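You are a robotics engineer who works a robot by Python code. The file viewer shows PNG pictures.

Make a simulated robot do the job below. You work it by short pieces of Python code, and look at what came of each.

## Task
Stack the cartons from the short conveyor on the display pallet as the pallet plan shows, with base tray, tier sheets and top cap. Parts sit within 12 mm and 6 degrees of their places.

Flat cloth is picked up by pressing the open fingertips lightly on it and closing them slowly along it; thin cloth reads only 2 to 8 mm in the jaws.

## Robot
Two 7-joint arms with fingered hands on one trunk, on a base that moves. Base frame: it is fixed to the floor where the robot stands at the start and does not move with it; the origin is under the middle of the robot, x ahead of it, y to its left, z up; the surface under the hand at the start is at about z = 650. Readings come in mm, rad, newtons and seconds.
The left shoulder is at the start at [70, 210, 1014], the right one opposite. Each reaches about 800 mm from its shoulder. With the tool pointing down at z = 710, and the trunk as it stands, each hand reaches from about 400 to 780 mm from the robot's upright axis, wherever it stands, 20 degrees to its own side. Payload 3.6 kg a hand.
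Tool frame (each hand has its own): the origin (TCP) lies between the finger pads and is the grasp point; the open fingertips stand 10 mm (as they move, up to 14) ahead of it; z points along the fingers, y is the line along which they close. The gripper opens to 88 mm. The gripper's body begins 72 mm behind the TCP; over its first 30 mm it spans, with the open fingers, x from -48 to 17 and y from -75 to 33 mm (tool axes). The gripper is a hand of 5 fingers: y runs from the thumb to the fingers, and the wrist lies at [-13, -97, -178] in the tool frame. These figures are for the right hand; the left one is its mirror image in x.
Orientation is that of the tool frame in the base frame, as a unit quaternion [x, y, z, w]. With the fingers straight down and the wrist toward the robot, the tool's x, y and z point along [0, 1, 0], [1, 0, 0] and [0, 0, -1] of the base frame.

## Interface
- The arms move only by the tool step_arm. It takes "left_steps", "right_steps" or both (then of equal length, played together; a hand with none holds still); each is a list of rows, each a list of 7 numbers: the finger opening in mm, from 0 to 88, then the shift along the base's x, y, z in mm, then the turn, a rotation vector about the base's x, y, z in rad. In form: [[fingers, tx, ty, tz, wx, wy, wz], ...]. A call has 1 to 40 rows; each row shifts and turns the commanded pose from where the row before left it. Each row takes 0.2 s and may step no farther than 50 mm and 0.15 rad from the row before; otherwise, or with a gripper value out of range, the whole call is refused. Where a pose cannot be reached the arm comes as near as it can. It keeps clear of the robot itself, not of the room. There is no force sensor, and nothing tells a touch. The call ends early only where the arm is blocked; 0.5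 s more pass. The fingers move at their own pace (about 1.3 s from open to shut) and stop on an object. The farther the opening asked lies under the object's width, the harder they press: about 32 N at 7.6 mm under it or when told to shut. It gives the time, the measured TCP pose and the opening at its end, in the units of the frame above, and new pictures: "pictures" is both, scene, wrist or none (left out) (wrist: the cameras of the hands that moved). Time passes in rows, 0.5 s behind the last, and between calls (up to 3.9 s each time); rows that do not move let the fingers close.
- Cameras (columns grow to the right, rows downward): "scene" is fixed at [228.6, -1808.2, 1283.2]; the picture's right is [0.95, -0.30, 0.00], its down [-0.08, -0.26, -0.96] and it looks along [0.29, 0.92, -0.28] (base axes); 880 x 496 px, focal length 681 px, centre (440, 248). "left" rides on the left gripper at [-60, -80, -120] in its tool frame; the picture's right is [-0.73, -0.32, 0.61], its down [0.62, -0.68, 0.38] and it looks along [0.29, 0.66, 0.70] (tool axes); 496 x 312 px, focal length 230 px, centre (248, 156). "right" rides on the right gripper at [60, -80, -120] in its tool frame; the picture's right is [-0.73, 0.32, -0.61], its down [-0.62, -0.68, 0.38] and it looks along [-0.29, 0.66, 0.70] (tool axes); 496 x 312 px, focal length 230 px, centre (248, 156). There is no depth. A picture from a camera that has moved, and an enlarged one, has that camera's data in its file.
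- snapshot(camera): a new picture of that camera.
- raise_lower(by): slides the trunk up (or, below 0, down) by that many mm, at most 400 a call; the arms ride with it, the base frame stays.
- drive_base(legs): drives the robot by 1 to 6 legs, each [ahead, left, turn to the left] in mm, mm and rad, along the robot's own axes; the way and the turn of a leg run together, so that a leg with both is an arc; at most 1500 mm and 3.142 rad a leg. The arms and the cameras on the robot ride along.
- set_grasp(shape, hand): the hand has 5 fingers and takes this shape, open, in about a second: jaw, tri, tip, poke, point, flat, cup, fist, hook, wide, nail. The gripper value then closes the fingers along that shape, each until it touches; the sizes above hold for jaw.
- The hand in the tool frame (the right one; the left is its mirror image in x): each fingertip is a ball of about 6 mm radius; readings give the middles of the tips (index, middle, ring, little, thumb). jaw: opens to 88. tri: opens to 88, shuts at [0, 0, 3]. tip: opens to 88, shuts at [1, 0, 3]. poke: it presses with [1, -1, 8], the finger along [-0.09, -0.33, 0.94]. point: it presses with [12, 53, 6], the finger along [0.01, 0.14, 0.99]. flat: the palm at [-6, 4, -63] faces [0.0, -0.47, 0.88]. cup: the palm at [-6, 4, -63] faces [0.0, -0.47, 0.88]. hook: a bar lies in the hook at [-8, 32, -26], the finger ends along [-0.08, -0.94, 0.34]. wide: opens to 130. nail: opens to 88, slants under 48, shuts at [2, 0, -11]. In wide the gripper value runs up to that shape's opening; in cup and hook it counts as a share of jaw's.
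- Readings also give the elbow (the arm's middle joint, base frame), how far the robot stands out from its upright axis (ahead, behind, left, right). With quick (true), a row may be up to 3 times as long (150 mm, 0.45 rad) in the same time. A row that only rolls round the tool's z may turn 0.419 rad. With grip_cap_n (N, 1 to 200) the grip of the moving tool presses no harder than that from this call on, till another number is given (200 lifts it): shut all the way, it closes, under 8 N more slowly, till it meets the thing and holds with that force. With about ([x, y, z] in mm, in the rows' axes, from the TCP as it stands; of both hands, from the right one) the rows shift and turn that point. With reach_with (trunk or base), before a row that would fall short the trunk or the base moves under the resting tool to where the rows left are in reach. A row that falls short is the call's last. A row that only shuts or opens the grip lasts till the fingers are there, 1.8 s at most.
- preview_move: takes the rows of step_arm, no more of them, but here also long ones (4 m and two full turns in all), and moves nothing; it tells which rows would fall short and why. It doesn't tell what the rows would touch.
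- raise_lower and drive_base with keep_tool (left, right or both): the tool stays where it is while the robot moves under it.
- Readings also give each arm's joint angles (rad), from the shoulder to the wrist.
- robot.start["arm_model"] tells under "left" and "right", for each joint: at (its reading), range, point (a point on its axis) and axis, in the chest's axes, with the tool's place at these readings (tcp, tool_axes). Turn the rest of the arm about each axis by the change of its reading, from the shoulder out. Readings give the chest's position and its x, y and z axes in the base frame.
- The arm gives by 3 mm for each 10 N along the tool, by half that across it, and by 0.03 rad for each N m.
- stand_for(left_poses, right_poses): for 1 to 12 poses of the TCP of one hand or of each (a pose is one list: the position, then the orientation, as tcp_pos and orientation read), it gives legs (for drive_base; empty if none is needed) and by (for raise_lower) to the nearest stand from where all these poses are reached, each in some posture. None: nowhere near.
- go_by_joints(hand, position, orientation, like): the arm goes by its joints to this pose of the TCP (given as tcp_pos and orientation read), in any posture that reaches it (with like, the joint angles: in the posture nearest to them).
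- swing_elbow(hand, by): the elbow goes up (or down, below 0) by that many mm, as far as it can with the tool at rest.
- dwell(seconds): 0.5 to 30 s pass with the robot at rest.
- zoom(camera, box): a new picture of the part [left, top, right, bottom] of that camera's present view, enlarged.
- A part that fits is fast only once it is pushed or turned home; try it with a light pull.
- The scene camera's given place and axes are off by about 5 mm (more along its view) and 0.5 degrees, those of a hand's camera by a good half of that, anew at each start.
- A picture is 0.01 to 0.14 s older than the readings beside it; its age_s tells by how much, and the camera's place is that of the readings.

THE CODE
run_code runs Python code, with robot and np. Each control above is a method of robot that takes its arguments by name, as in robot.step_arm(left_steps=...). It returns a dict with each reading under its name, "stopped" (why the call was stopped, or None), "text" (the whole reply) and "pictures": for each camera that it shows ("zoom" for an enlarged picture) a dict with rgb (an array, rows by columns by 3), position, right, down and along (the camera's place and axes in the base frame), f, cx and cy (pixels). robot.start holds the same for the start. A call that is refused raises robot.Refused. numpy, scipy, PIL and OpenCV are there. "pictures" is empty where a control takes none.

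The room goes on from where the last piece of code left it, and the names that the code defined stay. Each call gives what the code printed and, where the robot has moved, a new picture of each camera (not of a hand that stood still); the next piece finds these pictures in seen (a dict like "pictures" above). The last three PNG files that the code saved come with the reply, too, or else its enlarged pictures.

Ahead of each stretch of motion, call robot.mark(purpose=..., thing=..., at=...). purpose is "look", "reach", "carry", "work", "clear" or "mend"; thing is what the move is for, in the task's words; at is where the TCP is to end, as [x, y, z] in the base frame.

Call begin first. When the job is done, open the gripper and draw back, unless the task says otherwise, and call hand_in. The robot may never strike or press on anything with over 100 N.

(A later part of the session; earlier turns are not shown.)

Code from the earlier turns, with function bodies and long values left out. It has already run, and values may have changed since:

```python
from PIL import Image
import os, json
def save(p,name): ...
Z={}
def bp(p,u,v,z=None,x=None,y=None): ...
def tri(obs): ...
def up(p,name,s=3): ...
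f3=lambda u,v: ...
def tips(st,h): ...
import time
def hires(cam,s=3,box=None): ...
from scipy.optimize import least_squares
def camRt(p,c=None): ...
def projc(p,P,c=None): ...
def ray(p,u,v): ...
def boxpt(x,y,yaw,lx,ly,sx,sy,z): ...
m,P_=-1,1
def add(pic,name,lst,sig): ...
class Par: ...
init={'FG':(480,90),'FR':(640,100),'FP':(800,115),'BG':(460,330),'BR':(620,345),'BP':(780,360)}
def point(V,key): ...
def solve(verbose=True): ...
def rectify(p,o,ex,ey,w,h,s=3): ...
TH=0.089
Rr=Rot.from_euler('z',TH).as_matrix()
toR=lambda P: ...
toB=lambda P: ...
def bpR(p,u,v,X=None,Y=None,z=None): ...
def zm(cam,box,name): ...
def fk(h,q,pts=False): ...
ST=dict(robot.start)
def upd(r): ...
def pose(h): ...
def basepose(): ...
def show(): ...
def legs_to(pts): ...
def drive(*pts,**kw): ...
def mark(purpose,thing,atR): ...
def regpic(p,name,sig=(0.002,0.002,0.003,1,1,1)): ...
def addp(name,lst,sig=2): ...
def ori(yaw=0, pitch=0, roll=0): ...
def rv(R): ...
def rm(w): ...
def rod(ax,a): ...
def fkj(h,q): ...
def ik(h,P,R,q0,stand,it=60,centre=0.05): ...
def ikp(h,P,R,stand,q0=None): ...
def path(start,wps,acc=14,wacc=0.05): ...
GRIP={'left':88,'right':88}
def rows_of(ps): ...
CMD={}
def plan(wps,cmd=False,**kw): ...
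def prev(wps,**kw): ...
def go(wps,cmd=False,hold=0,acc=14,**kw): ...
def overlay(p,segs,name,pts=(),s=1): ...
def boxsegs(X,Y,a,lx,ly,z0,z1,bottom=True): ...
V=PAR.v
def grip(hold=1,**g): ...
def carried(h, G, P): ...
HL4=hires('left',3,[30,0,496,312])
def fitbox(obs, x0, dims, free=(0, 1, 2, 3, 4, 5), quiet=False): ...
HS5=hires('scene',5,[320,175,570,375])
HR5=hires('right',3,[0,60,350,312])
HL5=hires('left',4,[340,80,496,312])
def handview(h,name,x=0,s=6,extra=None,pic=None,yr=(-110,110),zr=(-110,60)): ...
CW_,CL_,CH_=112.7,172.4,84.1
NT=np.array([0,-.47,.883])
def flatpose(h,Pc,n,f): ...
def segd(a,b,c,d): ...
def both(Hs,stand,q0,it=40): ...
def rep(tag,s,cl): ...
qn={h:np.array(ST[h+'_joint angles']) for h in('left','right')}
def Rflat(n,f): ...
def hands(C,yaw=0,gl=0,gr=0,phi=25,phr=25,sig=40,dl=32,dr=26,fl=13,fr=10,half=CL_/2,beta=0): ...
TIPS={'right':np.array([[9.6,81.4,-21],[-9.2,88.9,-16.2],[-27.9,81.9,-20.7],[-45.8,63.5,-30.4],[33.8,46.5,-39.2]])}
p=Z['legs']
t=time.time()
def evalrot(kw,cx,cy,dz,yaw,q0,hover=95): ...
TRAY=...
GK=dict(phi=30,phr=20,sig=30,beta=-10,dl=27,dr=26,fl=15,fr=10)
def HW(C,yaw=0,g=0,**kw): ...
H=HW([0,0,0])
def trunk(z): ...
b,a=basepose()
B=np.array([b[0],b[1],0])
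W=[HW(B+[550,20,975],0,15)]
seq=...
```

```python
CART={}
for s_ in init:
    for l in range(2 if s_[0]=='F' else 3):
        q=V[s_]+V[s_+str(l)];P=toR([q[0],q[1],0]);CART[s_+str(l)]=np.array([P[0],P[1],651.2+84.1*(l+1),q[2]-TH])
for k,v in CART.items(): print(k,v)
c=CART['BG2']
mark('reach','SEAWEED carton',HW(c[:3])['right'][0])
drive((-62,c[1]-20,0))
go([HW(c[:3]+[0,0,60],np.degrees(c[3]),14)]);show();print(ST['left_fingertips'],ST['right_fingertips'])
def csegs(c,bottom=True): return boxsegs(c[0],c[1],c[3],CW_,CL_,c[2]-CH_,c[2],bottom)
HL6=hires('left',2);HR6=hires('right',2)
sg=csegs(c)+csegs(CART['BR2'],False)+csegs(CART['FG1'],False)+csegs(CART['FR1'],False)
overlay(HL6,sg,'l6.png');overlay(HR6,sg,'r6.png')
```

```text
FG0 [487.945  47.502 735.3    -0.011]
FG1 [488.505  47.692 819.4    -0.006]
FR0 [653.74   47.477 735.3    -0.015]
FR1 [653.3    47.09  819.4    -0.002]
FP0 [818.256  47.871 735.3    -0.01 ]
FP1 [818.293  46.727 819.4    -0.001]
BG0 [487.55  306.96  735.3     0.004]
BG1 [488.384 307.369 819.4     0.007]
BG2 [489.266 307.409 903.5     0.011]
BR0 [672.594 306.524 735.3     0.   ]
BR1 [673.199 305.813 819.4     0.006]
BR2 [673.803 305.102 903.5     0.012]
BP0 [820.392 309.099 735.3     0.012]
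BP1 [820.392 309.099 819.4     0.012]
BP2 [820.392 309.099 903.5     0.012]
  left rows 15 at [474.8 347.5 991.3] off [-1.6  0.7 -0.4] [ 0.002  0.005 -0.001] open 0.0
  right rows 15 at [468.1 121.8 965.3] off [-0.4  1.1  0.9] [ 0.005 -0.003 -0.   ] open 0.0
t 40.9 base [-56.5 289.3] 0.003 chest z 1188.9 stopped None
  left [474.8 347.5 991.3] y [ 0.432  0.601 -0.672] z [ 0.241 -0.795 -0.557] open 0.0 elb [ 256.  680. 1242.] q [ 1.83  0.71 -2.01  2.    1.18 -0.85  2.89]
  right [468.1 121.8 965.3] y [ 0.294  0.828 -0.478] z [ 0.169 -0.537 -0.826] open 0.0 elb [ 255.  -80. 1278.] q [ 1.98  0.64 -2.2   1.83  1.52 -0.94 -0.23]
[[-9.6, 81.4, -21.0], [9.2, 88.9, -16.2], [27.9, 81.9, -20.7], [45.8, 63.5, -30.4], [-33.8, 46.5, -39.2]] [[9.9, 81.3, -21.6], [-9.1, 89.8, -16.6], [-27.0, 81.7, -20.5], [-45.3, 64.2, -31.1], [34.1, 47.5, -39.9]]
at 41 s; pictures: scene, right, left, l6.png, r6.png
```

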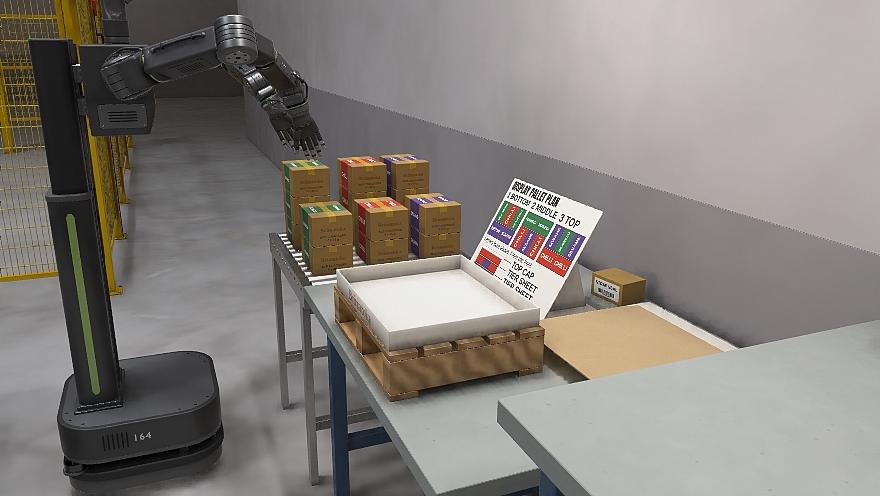

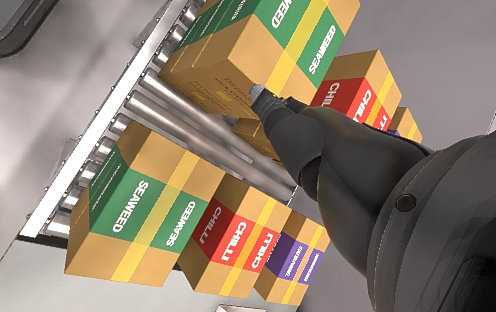

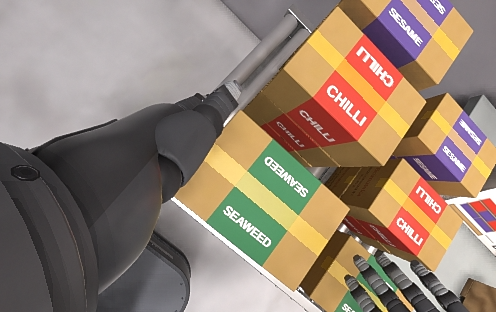

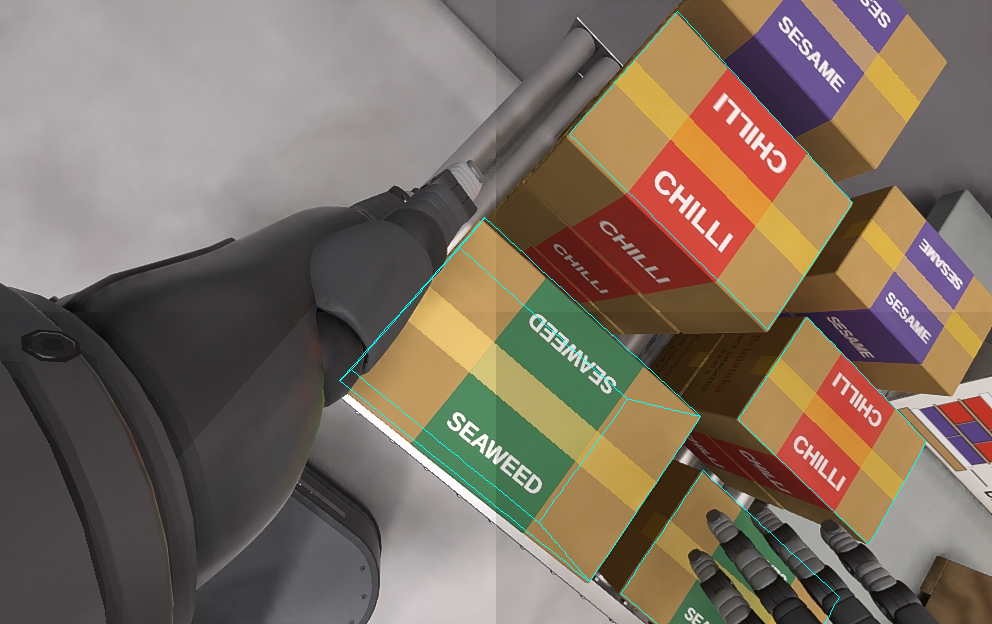

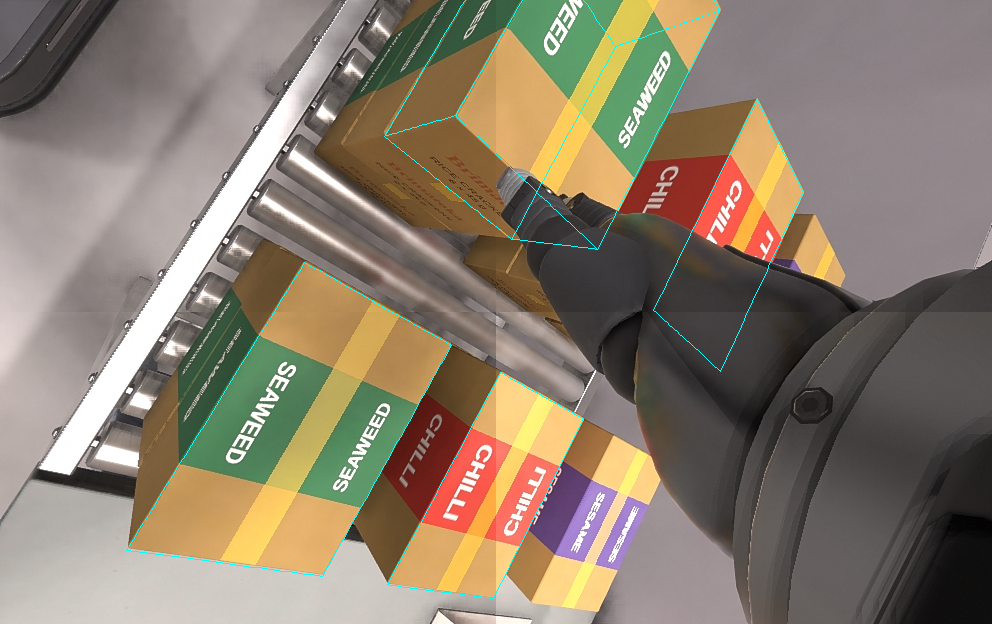

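```python
def tipsR(h):
    p,R=pose(h);return p+np.array(ST[h+'_fingertips'])@R.T
def sq(C,yaw):
    Rz=rm([0,0,np.radians(yaw)])
    for h in('left','right'):
        print(' ',h,'tips in carton frame',((tipsR(h)-C[:3])@Rz).round(1).tolist(),'give',((np.array(ST[h+'_fingertips'])-TIPS[h])@NT).round(1))
yw=np.degrees(c[3])
mark('reach','SEAWEED carton',HW(c[:3])['right'][0])
go([HW(c[:3],yw,7,v=25,r=6),HW(c[:3],yw,-3.5,v=5)])
sq(c,yw)
```

```text
left rows 6 at [476.1 332.1 931.6] off [-0.4  2.8 -0.1] [ 0.002 -0.003  0.002] open 0.0
  right rows 6 at [468.1 137.7 904.9] off [-0.2 -0.4  0.5] [-0.004  0.003 -0.001] open 80.6
  left tips in carton frame [[26.6, 92.5, -9.2], [15.2, 92.2, -26.4], [-5.8, 92.7, -29.0], [-31.8, 93.1, -20.1], [27.5, 81.0, 35.4]] give [-3.2 -0.6  0.  -2.2  0. ]
  right tips in carton frame [[-12.1, -92.7, -24.1], [9.2, -92.1, -28.2], [23.7, -95.9, -13.6], [33.9, -107.5, 9.0], [-47.2, -102.8, 1.0]] give [ 2.8  3.6  0.3 -0.9 -1.1]
at 43 s; pictures: scene, right, left
```

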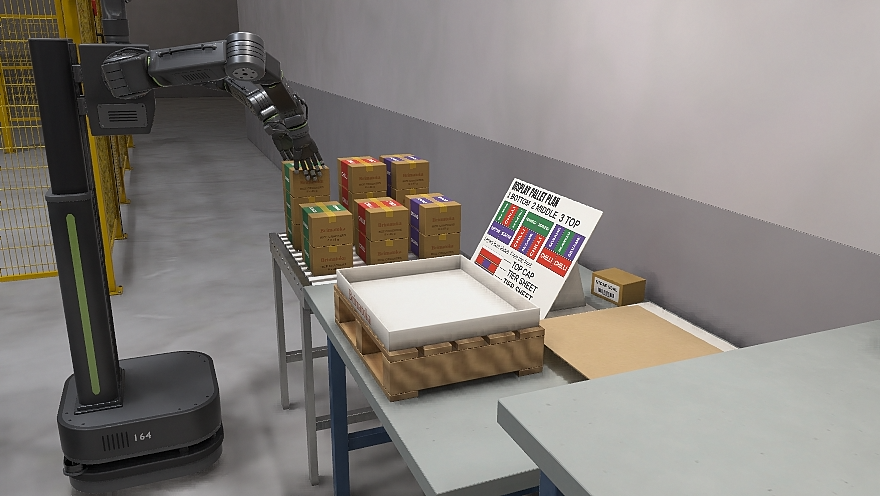

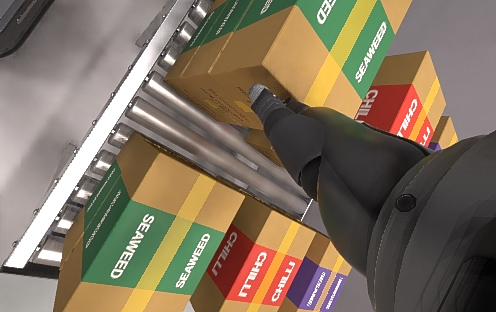

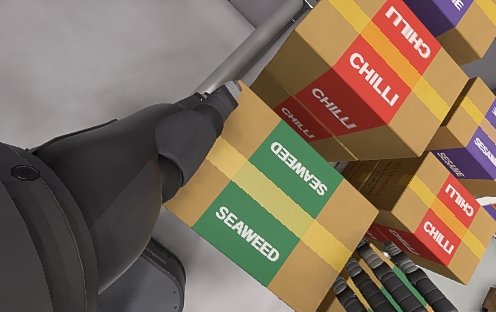

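```python
mark('carry','SEAWEED carton',HW([626,-449,831],-90)['right'][0])
GQ=-7.5
go([HW(c[:3],yw,GQ,v=5,r=0),HW(c[:3]+[0,0,25],yw,GQ,v=12)],cmd=True)
c1=c+[0,0,25,0];sq(c1,yw)
HL7=hires('left',2);HR7=hires('right',2,[124,0,372,156]);p=zm('scene',[265,135,365,205],'s7')
overlay(HL7,csegs(c1,False),'l7.png');overlay(HR7,csegs(c1),'r7.png',s=2);overlay(p,csegs(c1),'s7.png')
```

```text
left rows 4 at [476.2 330.4 955.1] off [-0.4  5.1 -1.6] [ 0.011 -0.     0.003] open 0.0
  right rows 4 at [469.3 138.7 928. ] off [ 1.  -3.4 -1.4] [-0.02   0.004 -0.005] open 80.6
  left tips in carton frame [[26.6, 89.8, -11.0], [14.5, 90.8, -27.6], [-5.9, 91.5, -29.9], [-32.2, 90.3, -21.5], [27.6, 79.2, 34.4]] give [-1.7 -0.4  0.  -0.5  0. ]
  right tips in carton frame [[-9.3, -91.5, -27.5], [10.3, -94.3, -28.6], [25.2, -95.3, -16.8], [35.4, -106.7, 6.0], [-45.7, -101.8, -1.9]] give [ 2.3  4.5  0.3 -0.9 -1.1]
at 45 s; pictures: scene, right, left, l7.png, r7.png, s7.png
```

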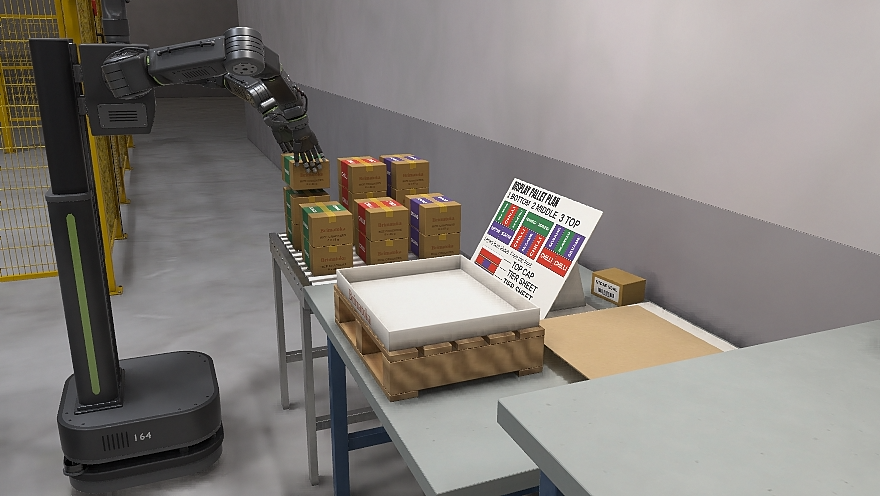

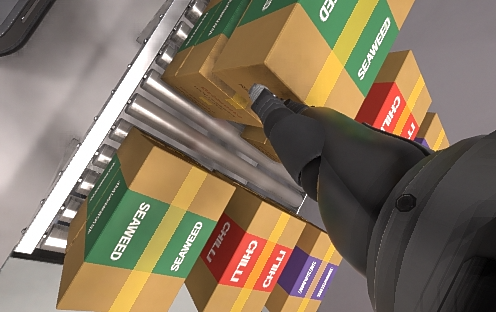

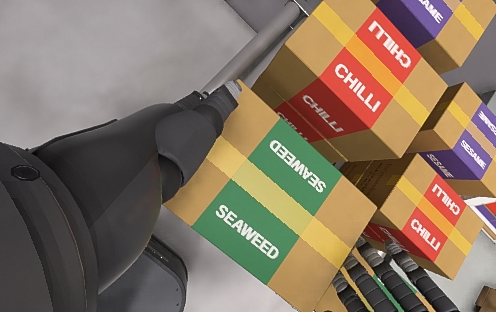

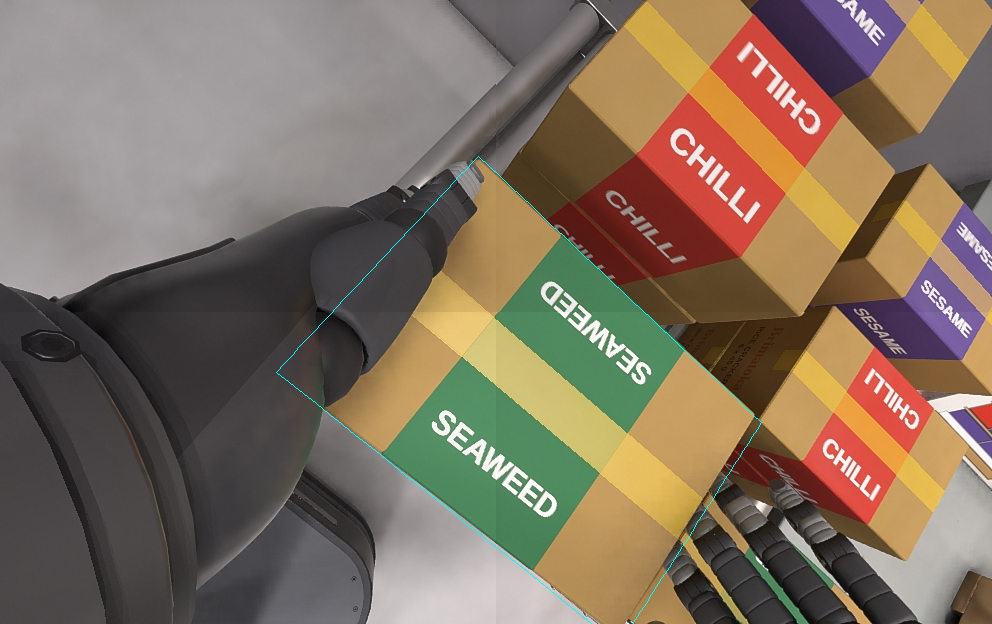

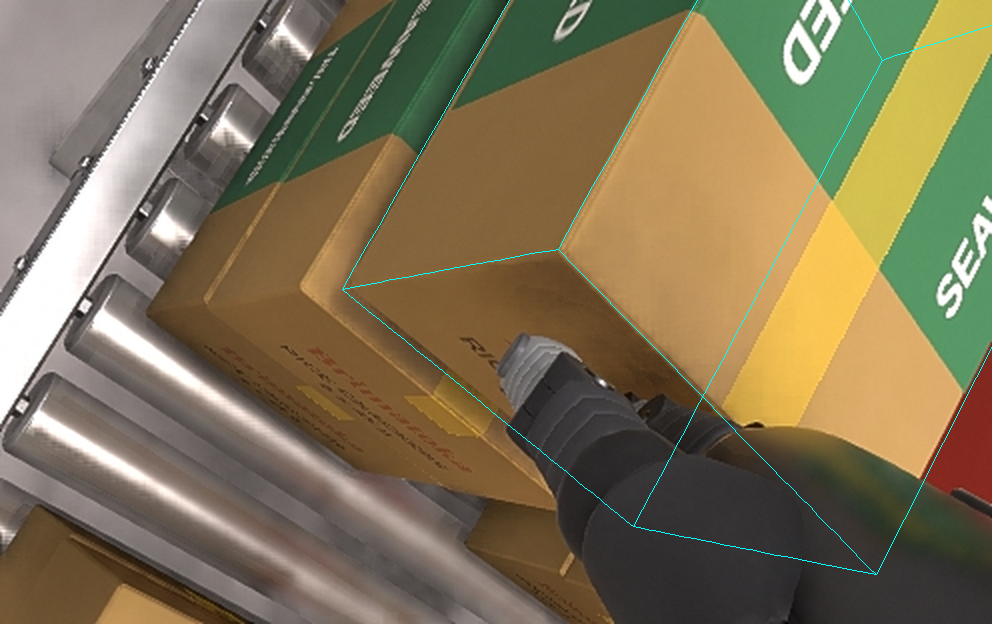

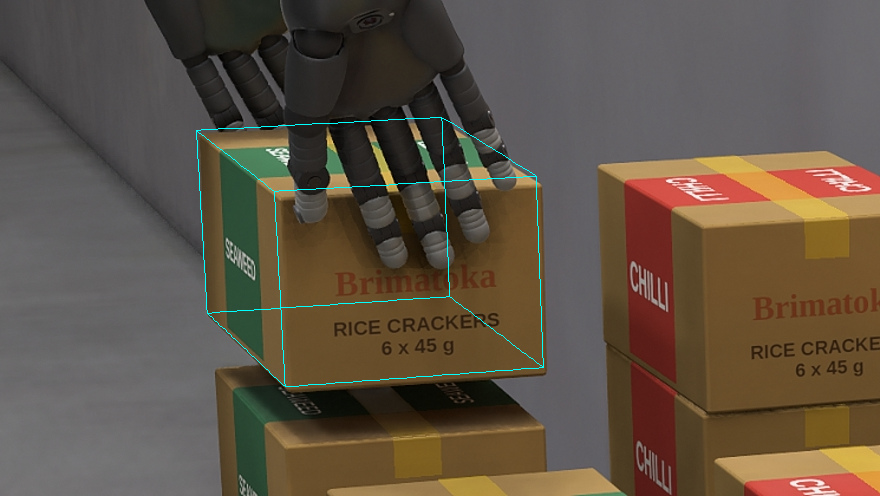

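```python
from scipy.ndimage import map_coordinates,gaussian_filter
def toprect(p,c,s=4,mg=15):
    Rz=Rr@rm([0,0,c[3]]);o=toB(c[:3])-Rz[:,0]*(CW_/2+mg)-Rz[:,1]*(CL_/2+mg)
    return rectify(p,o,Rz[:,1],Rz[:,0],CL_+2*mg,CW_+2*mg,s)
a=toprect(HL6,c);b=toprect(HL6,CART['BR2']);Image.fromarray(np.vstack([a,b])).save('top.png')
for im in(a,b):
    g=np.abs(np.diff(gaussian_filter(im.astype(float),(1,1,0))[80:100].mean(0),axis=0)).sum(1);i=np.argsort(-g)
    print('v',sorted({round((j+1)/4-15-CL_/2,1) for j in range(1,len(g)-1) if g[j]>g[j-1] and g[j]>=g[j+1] and g[j]>4}))
    g=np.abs(np.diff(gaussian_filter(im.astype(float),(1,1,0))[:,640:680].mean(1),axis=0)).sum(1)
    print('u',sorted({round((j+1)/4-15-CW_/2,1) for j in range(1,len(g)-1) if g[j]>g[j-1] and g[j]>=g[j+1] and g[j]>3}))
```

```text
v [-98.0, -94.7, -93.0, -92.0, -91.0, -88.7, -87.5, -86.2, -85.2, -38.2, 39.0, 80.5, 82.3]
u [-64.1, -62.4, -58.9, -57.4, -13.4, -12.4, -11.4, 8.4, 53.1, 54.6, 55.6, 62.6, 63.4]
v [-88.2, -87.0, -85.7, -38.7, 38.8, 87.3, 88.3, 89.3, 90.3, 92.3, 97.5, 100.0]
u [-60.6, -59.4, -57.9, -12.9, -11.9, -10.9, 8.6, 9.4, 53.9, 55.1, 56.4]
at 45 s; pictures: top.png
```

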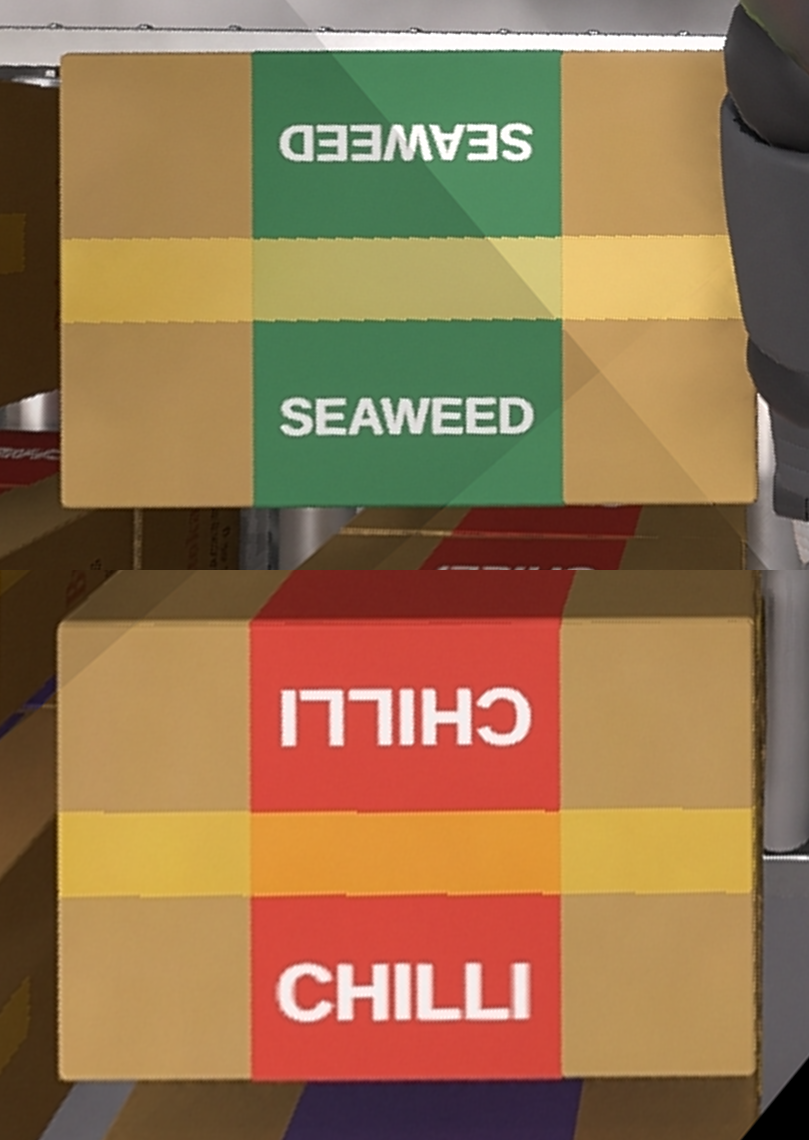

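```python
CW_,CL_=113.7,173.5
BH,TP=38.7,10.4
def feat(p):
    if 'chr' not in p:
        a=gaussian_filter(p['rgb'].astype(np.float32),(0.8,0.8,0))+6;s=a.sum(2,keepdims=True)
        p['chr']=a/s;p['sat']=(a.max(2)-a.min(2))/a.max(2)
    return p['chr'],p['sat']
def cedges():
    E=[];w,l=CW_/2,CL_/2
    for s in(-1,1):
        for t in(-1,1):
            E+=[([t*(TP+x),s*BH,0],[1,0,0],[0,0,1]) for x in np.linspace(3,w-TP-4,8)]
            E+=[([t*w,s*BH,-z],[0,0,1],[t,0,0]) for z in np.linspace(6,78,8)]
        E+=[([s*TP,y,0],[0,1,0],[0,0,1]) for y in np.r_[np.linspace(-BH+4,BH-4,9),np.linspace(BH+5,l-5,5),-np.linspace(BH+5,l-5,5)]]
    return [np.array(x,float) for x in zip(*E)]
CE=cedges()
def cR(x): return rm([x[4],x[5],0])@rm([0,0,x[3]])
def cfit(pics,c,tilt=True,fixz=False,rng=(7,3,1.5),quiet=False,sides=True):
    x0=np.r_[np.array(c,float)[:4],0,0];x=x0.copy();P0,D0,N0=CE
    for rg in rng:
        M=[]
        for p in pics:
            ch,sat=feat(p);R=cR(x);P=toB(x[:3]+P0@R.T);D=toB(D0@R.T);N=toB(N0@R.T);t=camRt(p)[1]
            vw=t-P;dist=np.linalg.norm(vw,axis=1);vis=(vw*N).sum(1)/dist>0.2
            if not sides: vis&=N0[:,2]>0
            uv=projc(p,P);d=projc(p,P+D)-uv;d/=np.linalg.norm(d,axis=1)[:,None];n=d[:,::-1]*[1,-1]
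            ac=projc(p,P+np.cross(D,N))-uv;ppm=np.abs((ac*n).sum(1))
            for i in np.where(vis)[0]:
                r=max(rg*ppm[i],2.5);s=np.arange(-r-2,r+2.01,0.5)
                Q=uv[i]+s[:,None]*n[i]-0.5
                if Q.min()<3 or Q[:,0].max()>ch.shape[1]-4 or Q[:,1].max()>ch.shape[0]-4: continue
                pr=np.mean([[map_coordinates(ch[...,k],[(Q+o*d[i])[:,1],(Q+o*d[i])[:,0]],order=1) for k in range(3)] for o in(-2,0,2)],0).T
                sa=map_coordinates(sat,[Q[:,1],Q[:,0]],order=1)
                g=np.linalg.norm(pr[4:]-pr[:-4],axis=1)*(np.minimum(sa[4:],sa[:-4])>0.12)
                j=g.argmax()
                if g[j]<0.025 or j in(0,len(g)-1) or sa[max(0,j-4):j+9].min()<0.08: continue
                den=g[j-1]-2*g[j]+g[j+1];o=s[j+2]+(0.25*(g[j-1]-g[j+1])/den if den<0 else 0)
                M.append((p,i,uv[i]+o*n[i],n[i],max(dist[i]/p['f'],0.35)/ (dist[i]/p['f'])*0+dist[i]/p['f']/(0.35 if p['cam']!='scene' else 1.0)))
        grp={}
        for mm in M: grp.setdefault(id(mm[0]),[]).append(mm)
        G=[(g[0][0],np.array([a[1] for a in g]),np.array([a[2] for a in g]),np.array([a[3] for a in g]),np.array([a[4] for a in g])) for g in grp.values()]
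        def res(y):
            R=cR(y);r=[((projc(p,toB(y[:3]+P0[I]@R.T))-U)*Nn).sum(1)*w for p,I,U,Nn,w in G]
            return np.concatenate(r+[(y-x0)/[20,20,0.05 if fixz else 8,.2,*([.03,.03] if tilt else [1e-4,1e-4])]])
        s=least_squares(res,x,x_scale=[1,1,1,.01,.01,.01],loss='cauchy',f_scale=max(1,rg/1.5));x=s.x
    r=res(x)[:-6]
    if not quiet: print('cfit',x[:3].round(1),'yaw %.2f tilt %s'%(np.degrees(x[3]),np.degrees(x[4:]).round(1)),'n',[len(g[1]) for g in G],'med %.2f'%np.median(np.abs(r)) if len(r) else '')
    return x
cfit([HL7],c1);cfit([HR7],c1);cfit([HL7,HR7],c1);cfit([Z['s7']],c1)
for k in('BG2','BR2','BP2','FR1','FP1'): print(k,CART[k][:3],np.degrees(CART[k][3]).round(1));cfit([HL6],CART[k],False);cfit([HL6,HR6],CART[k],False)
k='FG1';print(CART[k]);cfit([HR6],CART[k],False)
```

```text
cfit [490.8 307.3 924.7] yaw 1.21 tilt [2.5 0.4] n [51] med 0.32
cfit [489.8 308.9 928.3] yaw 1.09 tilt [0.7 0.3] n [42] med 0.10
cfit [490.3 309.6 927.8] yaw 1.27 tilt [1.1 0.5] n [43, 43] med 0.13
cfit [489.3 307.4 928.5] yaw 0.66 tilt [0. 0.] n [] 
BG2 [489.266 307.409 903.5  ] 0.7
cfit [487.8 307.4 901.8] yaw 0.91 tilt [ 0. -0.] n [50] med 0.12
cfit [489.3 308.3 904.1] yaw 0.58 tilt [-0.  0.] n [50, 51] med 0.95
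BR2 [673.803 305.102 903.5  ] 0.7
cfit [673.  305.3 903.7] yaw 1.11 tilt [-0. -0.] n [85] med 0.40
cfit [673.  305.2 903.7] yaw 1.07 tilt [-0.  0.] n [85, 43] med 0.55
BP2 [820.392 309.099 903.5  ] 0.7
cfit [820.8 307.6 903.7] yaw 1.05 tilt [-0. -0.] n [50] med 0.57
cfit [820.8 307.6 903.7] yaw 1.04 tilt [ 0. -0.] n [49, 15] med 0.66
FR1 [653.3   47.09 819.4 ] -0.1
cfit [653.6  47.7 819.5] yaw 0.10 tilt [ 0. -0.] n [76] med 0.73
cfit [653.6  47.8 819.5] yaw -0.05 tilt [ 0. -0.] n [76, 84] med 0.71
FP1 [818.293  46.727 819.4  ] -0.1
cfit [820.9  45.9 818.4] yaw -0.01 tilt [ 0. -0.] n [84] med 0.61
cfit [820.   46.9 819.2] yaw -0.04 tilt [ 0. -0.] n [84, 78] med 0.87
[488.505  47.692 819.4    -0.006]
cfit [489.6  47.6 815.4] yaw -0.20 tilt [-0.  0.] n [58] med 0.26
at 45 s; pictures: none, as the robot has not moved
```

```python
p=zm('scene',[40,340,300,496],'base2')
b,a=basepose()
def rsq(b,hx,hy,r,z):
    P=[]
    for i,(sx,sy) in enumerate(((1,1),(-1,1),(-1,-1),(1,-1))):
        for t in np.linspace(0,np.pi/2,6): P.append([b[0]+sx*(hx-r)+r*np.cos(t+i*np.pi/2),b[1]+sy*(hy-r)+r*np.sin(t+i*np.pi/2),z])
    return [(np.array(P[i]),np.array(P[(i+1)%len(P)])) for i in range(len(P))]
overlay(p,rsq(b,250,250,100,270)+rsq(b,267,267,110,100),'base2.png')
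HOLD=dict(C=c1[:3].copy(),yaw=yw,g=GQ,kw={})
def hw(C=None,yaw=None,g=None,**k):
    return HW(HOLD['C'] if C is None else C,HOLD['yaw'] if yaw is None else yaw,HOLD['g'] if g is None else g,**dict(HOLD['kw'],**k))
def cplan(steps,acc=12):
    """steps: list of dict(C,yaw,gl,gr,v,r); the hands stay rigid about the carton. Returns hand poses per row."""
    cur=dict(C=HOLD['C'],yaw=HOLD['yaw'],gl=HOLD.get('gl',HOLD['g']),gr=HOLD.get('gr',HOLD['g']))
    enc=lambda s:{'c':(np.array(s['C'],float),rm([0,0,np.radians(s['yaw'])]),0),'g':(np.array([s['gl'],s['gr'],0.]),np.eye(3),0)}
    start=enc(cur);W=[]
    for s in steps:
        s=dict(s)
        if 'g' in s: s['gl']=s['gr']=s['g']
        cur={k:s.get(k,cur[k]) for k in cur};w=enc(cur);w.update({k:s[k] for k in('v','r') if k in s});W.append(w)
    out=[]
    for q in path(start,W,acc=acc):
        H=HW(q['c'][0],np.degrees(rv(q['c'][1])[2]),0,**dict(HOLD['kw'],gl=q['g'][0][0],gr=q['g'][0][1]));out.append({h:H[h] for h in('left','right')})
    return out,cur
def run(ps,**kw):
    rows=rows_of(ps);n=len(ps)-1
    for k,v in rows.items():
        v=np.array(v);assert np.linalg.norm(v[:,1:4],axis=1).max()<=50 and np.linalg.norm(v[:,4:],axis=1).max()<=0.15,(k,np.linalg.norm(v[:,1:4],axis=1).max(),np.linalg.norm(v[:,4:],axis=1).max())
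    nc=int(np.ceil(n/40));cut=np.linspace(0,n,nc+1).round().astype(int)
    for a,b in zip(cut[:-1],cut[1:]):
        r=upd(robot.step_arm(**{k:v[a:b] for k,v in rows.items()},**kw))
        for h in ps[0]: GRIP[h]=ps[b][h][2];CMD[h]=ps[b][h][:2]
        if r['stopped']: print('STOPPED',r['stopped']);print(r['text'][:600]);raise RuntimeError('stopped')
    print('  rows',n,*['%s off %s %s q%s'%(h[0],(pose(h)[0]-ps[-1][h][0]).round(1),rv(pose(h)[1]@ps[-1][h][1].T).round(3),np.round(ST[h+'_joint angles'],1)) for h in ps[0]])
def pv(ps):
    n=len(ps)-1
    if n>40: ps=[ps[i] for i in np.unique(np.linspace(0,n,41).round().astype(int))]
    t=robot.preview_move(**rows_of(ps))['text'];ok=t.startswith('every row is in reach')
    if not ok: print('PREVIEW',t)
    return ok
def cgo(steps,acc=12,check=True):
    ps,cur=cplan(steps,acc)
    if check and not pv(ps): raise RuntimeError('not in reach')
    run(ps);HOLD.update(cur)
def cdrive(*pts):
    b0,a0=basepose();r=drive(*pts);b1,a1=basepose()
    d=HOLD['C']-[*b0,0];HOLD['C']=np.array([*b1,0])+rm([0,0,a1-a0])@d;HOLD['yaw']+=np.degrees(a1-a0)
    print('  base',b1.round(1),round(a1,4),r['stopped'])
    if r['stopped']: raise RuntimeError(r['text'])
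ps,cur=cplan([dict(C=[b[0]+470,b[1]+0,940],yaw=-90,v=36)]);print(len(ps),pv(ps))
```

```text
19 True
at 45 s; pictures: scene, base2.png
```

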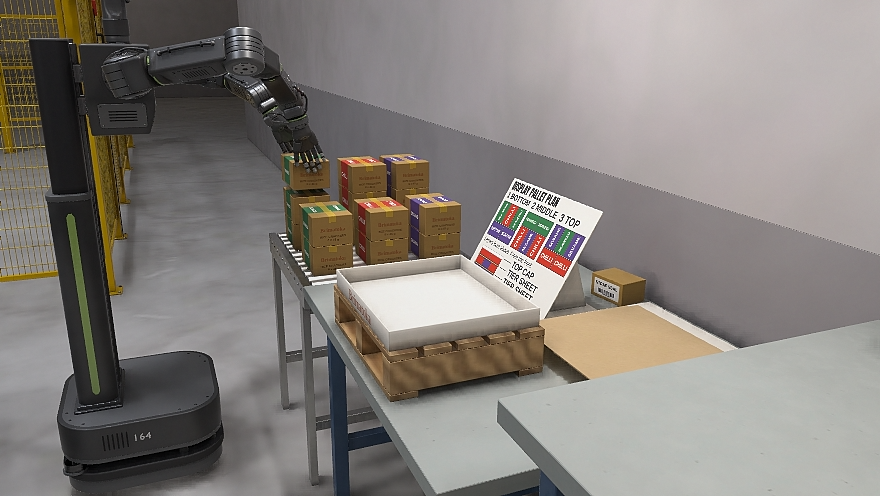

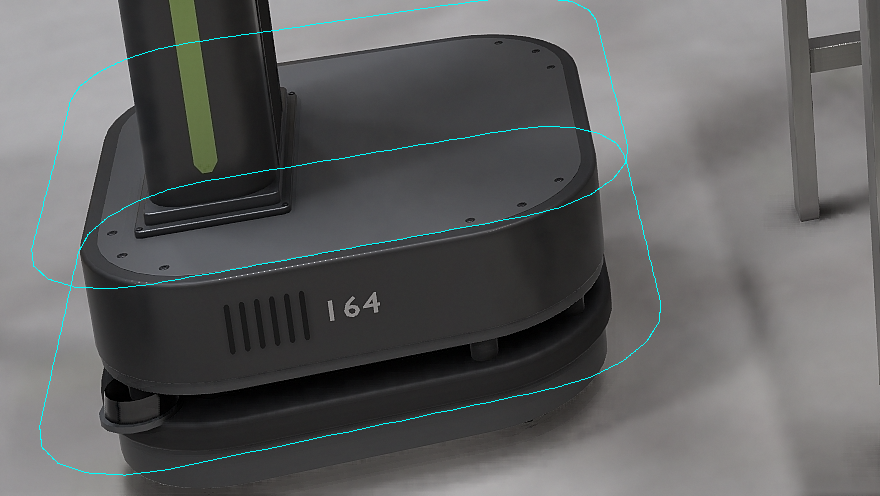

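```python
PC=np.array([566.3,-567.9]);PY=0.0035
def place(u,v,z): return np.r_[PC+(rm([0,0,PY])@[u,v,0])[:2],z]
ZF=747.5
T=place(59.5,118.5,ZF+CH_)
mark('carry','SEAWEED carton',HW(T,-90)['right'][0])
b,a=basepose()
cgo([dict(C=[b[0]+470,b[1]+0,935],yaw=-90,v=36)])
cdrive((T[0]-470,T[1]-5,0))
def held(name='h',extra=()):
    c=np.r_[HOLD['C'],np.radians(HOLD['yaw'])];PL_=hires('left',2);PR_=hires('right',2)
    x=cfit([PL_,PR_],c);xl=cfit([PL_],x,tilt=False,fixz=True,rng=(3,1.5))
    print('cmd',HOLD['C'].round(1),round(HOLD['yaw'],2))
    sg=csegs(x,False)+list(extra)
    overlay(PL_,sg,'a.png');overlay(PR_,sg,'b.png')
    im=Image.new('RGB',(992,1248));im.paste(Image.open('a.png'),(0,0));im.paste(Image.open('b.png'),(0,624));os.remove('a.png');os.remove('b.png');im.save(name+'.png')
    return x,PL_,PR_
TS=boxsegs(*TRAY[:2],TRAY[3],312.3,370.4,745,783,False)
x,PL_,PR_=held(extra=TS)
```

```text
rows 18 l off [ 5.2  1.6 -0.1] [-0.007 -0.016  0.012] q[ 1.5  0.4 -1.7  1.3  2.1 -1.3  0.6] r off [-5.5 -0.2 -2.9] [ 0.003  0.027 -0.003] q[ 2.  -0.  -2.1  2.   1.8 -1.3  2. ]
Traceback (most recent call last):
  File "code43", line 9, in <module>
    cdrive((T[0]-470,T[1]-5,0))
    ~~~~~~^^^^^^^^^^^^^^^^^^^^^
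  File "code42", line 48, in cdrive
    d=HOLD['C']-[*b0,0];HOLD['C']=np.array([*b1,0])+rm([0,0,a1-a0])@d;HOLD['yaw']+=np.degrees(a1-a0)
      ~~~~~~~~~^~~~~~~~
TypeError: unsupported operand type(s) for -: 'list' and 'list'
at 74 s; pictures: scene, right, left
```

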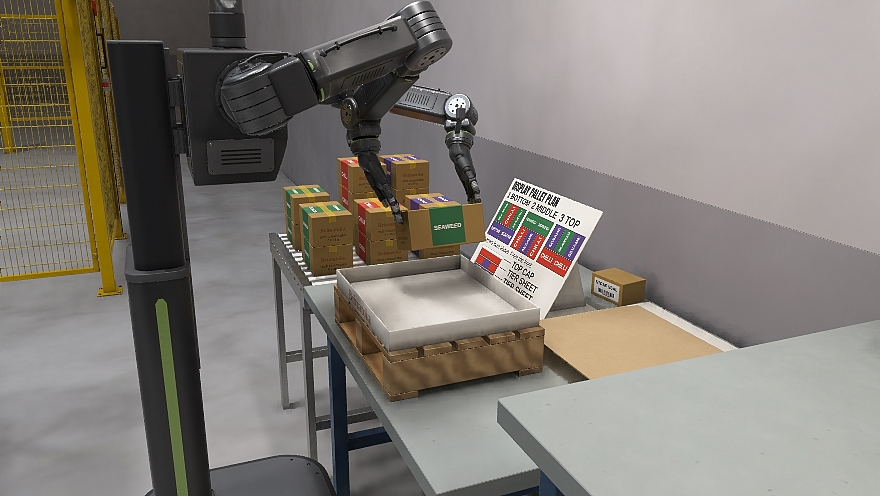

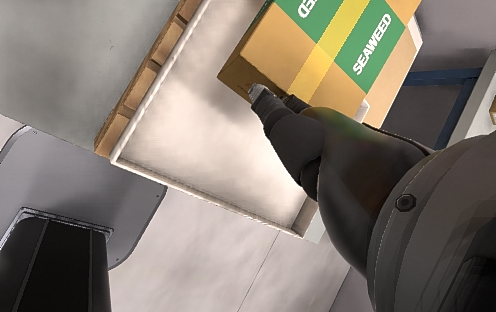

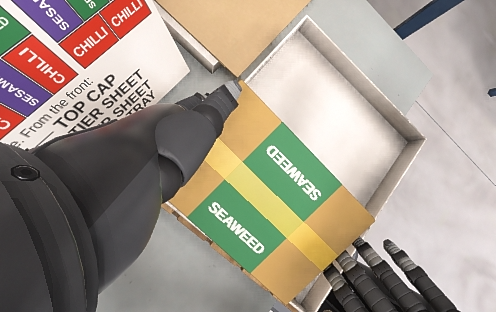

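```python
print(ST['text'])
def cgo(steps,acc=12,check=True):
    ps,cur=cplan(steps,acc)
    if check and not pv(ps): raise RuntimeError('not in reach')
    t0=ST['time'];run(ps);HOLD.update(cur);HOLD['C']=np.array(HOLD['C'],float);print('  took %.1f s'%(ST['time']-t0))
def cdrive(*pts):
    b0,a0=basepose();t0=ST['time'];r=drive(*pts);b1,a1=basepose()
    d=np.array(HOLD['C'])-[*b0,0];HOLD['C']=np.array([*b1,0])+rm([0,0,a1-a0])@d;HOLD['yaw']+=np.degrees(a1-a0)
    print('  base',b1.round(1),round(a1,4),r['stopped'],'took %.1f s'%(ST['time']-t0))
    if r['stopped']: raise RuntimeError(r['text'])
b1,a1=basepose();d=np.array(HOLD['C'])-[*b,0];HOLD['C']=np.array([*b1,0])+rm([0,0,a1-a])@d;HOLD['yaw']+=np.degrees(a1-a)
def held(name='h',extra=()):
    c=np.r_[HOLD['C'],np.radians(HOLD['yaw'])];PL_=hires('left',2);PR_=hires('right',2)
    x=cfit([PL_,PR_],c);xl=cfit([PL_],x,tilt=False,fixz=True,rng=(3,1.5))
    print('cmd',HOLD['C'].round(1),round(HOLD['yaw'],2))
    sg=csegs(x,False)+list(extra)
    overlay(PL_,sg,'a.png');overlay(PR_,sg,'b.png')
    im=Image.new('RGB',(992,1248));im.paste(Image.open('a.png'),(0,0));im.paste(Image.open('b.png'),(0,624));os.remove('a.png');os.remove('b.png');im.save(name+'.png')
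    return x,PL_,PR_
TS=boxsegs(*TRAY[:2],TRAY[3],312.3,370.4,745,783,False)
x,PL_,PR_=held(extra=TS);print(T);sq(x,np.degrees(x[3]))
p=zm('scene',[385,170,505,260],'s8');cfit([p],x);overlay(p,csegs(x),'s8.png')
```

```text
time: 74.2
left_tcp_pos: [683.9, -390.2, 961.6]
left_orientation: [0.7, 0.542, -0.449, -0.122]
left_opening: 0.0
left_shape: flat
left_fingertips: [[-10.3, 81.3, -22.2], [8.9, 89.5, -16.5], [28.6, 82.5, -21.5], [45.8, 65.3, -34.8], [-33.8, 46.5, -39.2]]
left_joint angles: [1.497, 0.414, -1.663, 1.267, 2.087, -1.269, 0.581]
left_elbow: [524.4, -107.3, 1165.6]
right_tcp_pos: [489.9, -396.4, 934.4]
right_orientation: [0.731, 0.609, -0.29, -0.105]
right_opening: 80.9
right_shape: flat
right_fingertips: [[9.8, 80.4, -21.1], [-6.9, 89.2, -17.6], [-27.0, 81.7, -20.5], [-45.3, 64.2, -31.1], [34.1, 47.5, -39.9]]
right_joint angles: [1.955, -0.023, -2.063, 1.988, 1.82, -1.286, 1.998]
right_elbow: [563.8, -589.4, 1291.0]
trunk travel left (down, up): [-723.0, 217.0]
robot x, y, heading: [194.5, -445.1, 0.088]
stands out: [634.0, 267.0, 377.0, 272.0]
chest position: [195.9, -442.4, 1186.6]
chest axes: [[0.9963, 0.0862, -0.0037], [-0.0862, 0.9963, -0.0006], [0.0036, 0.0009, 1.0]]
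cfit [ 625.1 -457.8  923.8] yaw -92.59 tilt [-14.9   0.2] n [43, 33] med 0.31
cfit [ 623.8 -458.   923.8] yaw -92.79 tilt [-0.  0.] n [40] med 0.67
cmd [ 624.2 -462.5  935. ] -90.23
[ 625.385 -449.192  831.6  ]
  left tips in carton frame [[26.7, 89.0, 2.1], [15.1, 90.7, -16.1], [-6.3, 91.1, -18.4], [-32.0, 91.3, -8.1], [28.0, 79.1, 46.2]] give [-1.  -0.5 -1.  -4.7  0. ]
  right tips in carton frame [[-2.7, -94.2, -15.9], [16.1, -91.2, -18.3], [32.6, -98.3, -6.2], [43.2, -109.1, 16.7], [-38.0, -107.4, 8.8]] give [ 0.4 -1.4  0.3 -0.9 -1.1]
cfit [ 629.  -446.9  922.8] yaw -91.26 tilt [-12.2  -1.2] n [27] med 0.14
at 74 s; pictures: h.png, s8.png
```

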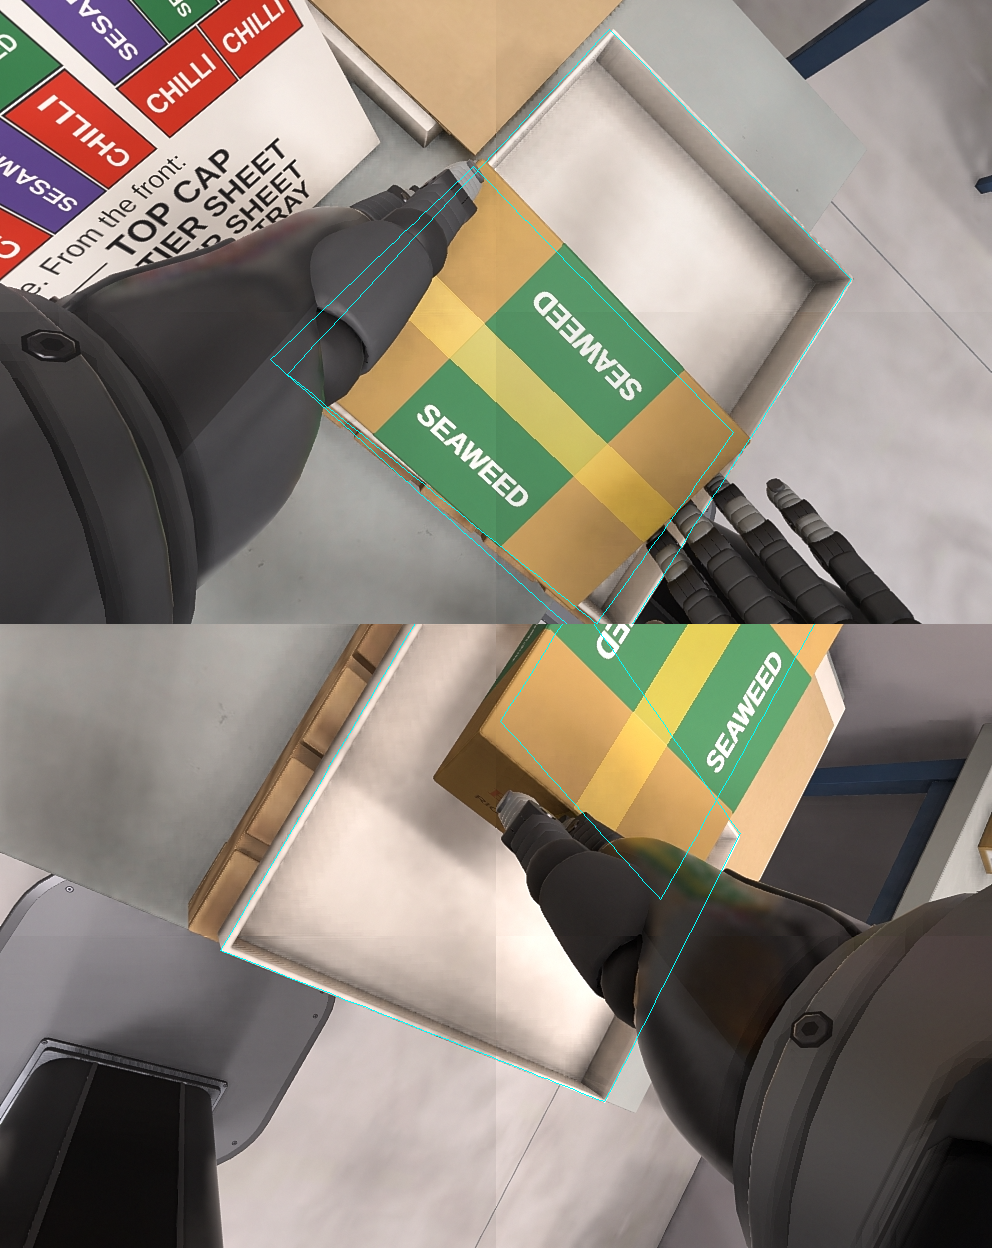

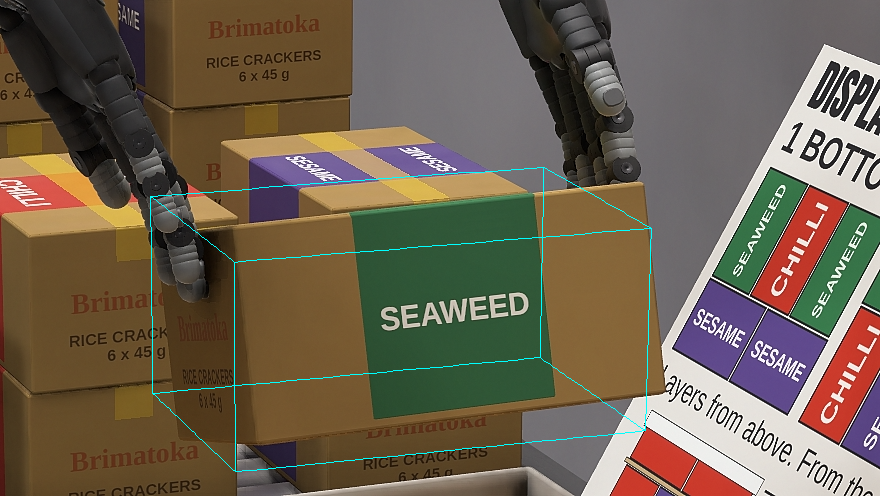

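```python
H=hw()
HD=dict(C=None,R=None,rel={})   # carton frame and the commanded hand poses in it
def anchor(C,R,Hs=None):
    if Hs is None: Hs=hd_hands(HD['C'],HD['R'])
    HD['C']=np.array(C,float);HD['R']=R;HD['rel']={h:(R.T@(Hs[h][0]-C),R.T@Hs[h][1]) for h in('left','right')}
def hd_hands(C,R,gl=0,gr=0):
    return {h:(C+R@(HD['rel'][h][0]+[0,g,0]),R@HD['rel'][h][1],88) for h,g in(('left',gl),('right',-gr))}
def Rz(deg): return rm([0,0,np.radians(deg)])
def cplan(steps,acc=12):
    cur=dict(C=HD['C'],R=HD['R'],gl=0,gr=0)
    enc=lambda s:{'c':(np.array(s['C'],float),s['R'],0),'g':(np.array([s['gl'],s['gr'],0.]),np.eye(3),0)}
    start=enc(cur);W=[]
    for s in steps:
        s=dict(s)
        if 'g' in s: s['gl']=s['gr']=s['g']
        if 'yaw' in s: s['R']=Rz(s['yaw'])
        cur={k:s.get(k,cur[k]) for k in cur};w=enc(cur);w.update({k:s[k] for k in('v','r') if k in s});W.append(w)
    return [hd_hands(q['c'][0],q['c'][1],*q['g'][0][:2]) for q in path(start,W,acc=acc)],cur
def cgo(steps,acc=12,check=True):
    ps,cur=cplan(steps,acc)
    if check and not pv(ps): raise RuntimeError('not in reach')
    t0=ST['time'];run(ps);anchor(cur['C'],cur['R'],ps[-1]);print('  took %.1f s'%(ST['time']-t0))
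def ride(fn):
    b0,a0=basepose();t0=ST['time'];r=fn();b1,a1=basepose();Q=rm([0,0,a1-a0])
    f=lambda P:np.array([*b1,0])+Q@(P-[*b0,0])
    if HD['C'] is not None: HD['C']=f(HD['C']);HD['R']=Q@HD['R']
    for h in CMD: CMD[h]=(f(CMD[h][0]),Q@CMD[h][1])
    print('  base',b1.round(1),round(a1,4),r['stopped'],'took %.1f s'%(ST['time']-t0))
    if r['stopped']: raise RuntimeError(r['text'])
def cdrive(*pts): ride(lambda:drive(*pts))
def csegs(x,bottom=True):
    x=np.r_[x,0,0][:6];R=cR(x)
    return [(x[:3]+R@a,x[:3]+R@b) for a,b in boxsegs(0,0,0,CW_,CL_,-CH_,0,bottom)]
def cfit(pics,c,tilt=True,fixz=False,rng=(7,3,1.5),quiet=False,sides=True,_f=cfit):
    return _f(pics,c,tilt,fixz,rng,quiet,sides)
def frame2x(C,R):
    z=R[:,2];w=np.cross([0,0,1],z);n=np.linalg.norm(w);w=w/n*np.arcsin(min(1,n)) if n>1e-9 else w
    return np.r_[C,rv(rm(-w)@R)[2],w[:2]]
def held(name='h',extra=(),scene=True):
    c=frame2x(HD['C'],HD['R']);PL_=hires('left',2);PR_=hires('right',2)
    x=cfit([PL_,PR_],c,rng=(8,5,3,1.5));cfit([PL_],x,rng=(5,3,1.5))
    print('cmd',c[:3].round(1),np.degrees(c[3:]).round(2))
    sg=csegs(x,False)+list(extra)
    overlay(PL_,sg,'a.png');overlay(PR_,sg,'b.png')
    im=Image.new('RGB',(992,1248));im.paste(Image.open('a.png'),(0,0));im.paste(Image.open('b.png'),(0,624));os.remove('a.png');os.remove('b.png');im.save(name+'.png')
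    return x,PL_,PR_
x=cfit([PL_,PR_],x,rng=(10,5,3,1.5))
anchor(x[:3],cR(x),H)
mark('carry','SEAWEED carton',HW(T,-90)['right'][0])
cgo([dict(C=T+[0,0,46],yaw=-89.8,v=25)])
x,PL_,PR_=held(extra=TS);print(T)
```

```text
cfit [ 625.3 -457.9  923.6] yaw -92.87 tilt [-15.3   0.2] n [35, 33] med 0.10
  rows 6 l off [1.4 0.5 0.3] [-0.011 -0.02   0.01 ] q[ 1.6  0.3 -1.9  1.2  2.1 -1.2  0.7] r off [-6.3 -0.8 -2.2] [ 0.007  0.03  -0.002] q[ 1.8  0.2 -2.1  2.1  1.5 -1.1  2. ]
  took 1.9 s
cfit [ 619.4 -450.6  875.2] yaw -89.03 tilt [-4.2 -0.8] n [45, 36] med 0.22
cfit [ 617.9 -450.5  875. ] yaw -89.03 tilt [-3.9 -4.4] n [50] med 0.20
cmd [ 625.4 -449.2  877.6] [-89.8   0.    0. ]
[ 625.385 -449.192  831.6  ]
at 76 s; pictures: scene, right, left, h.png
```

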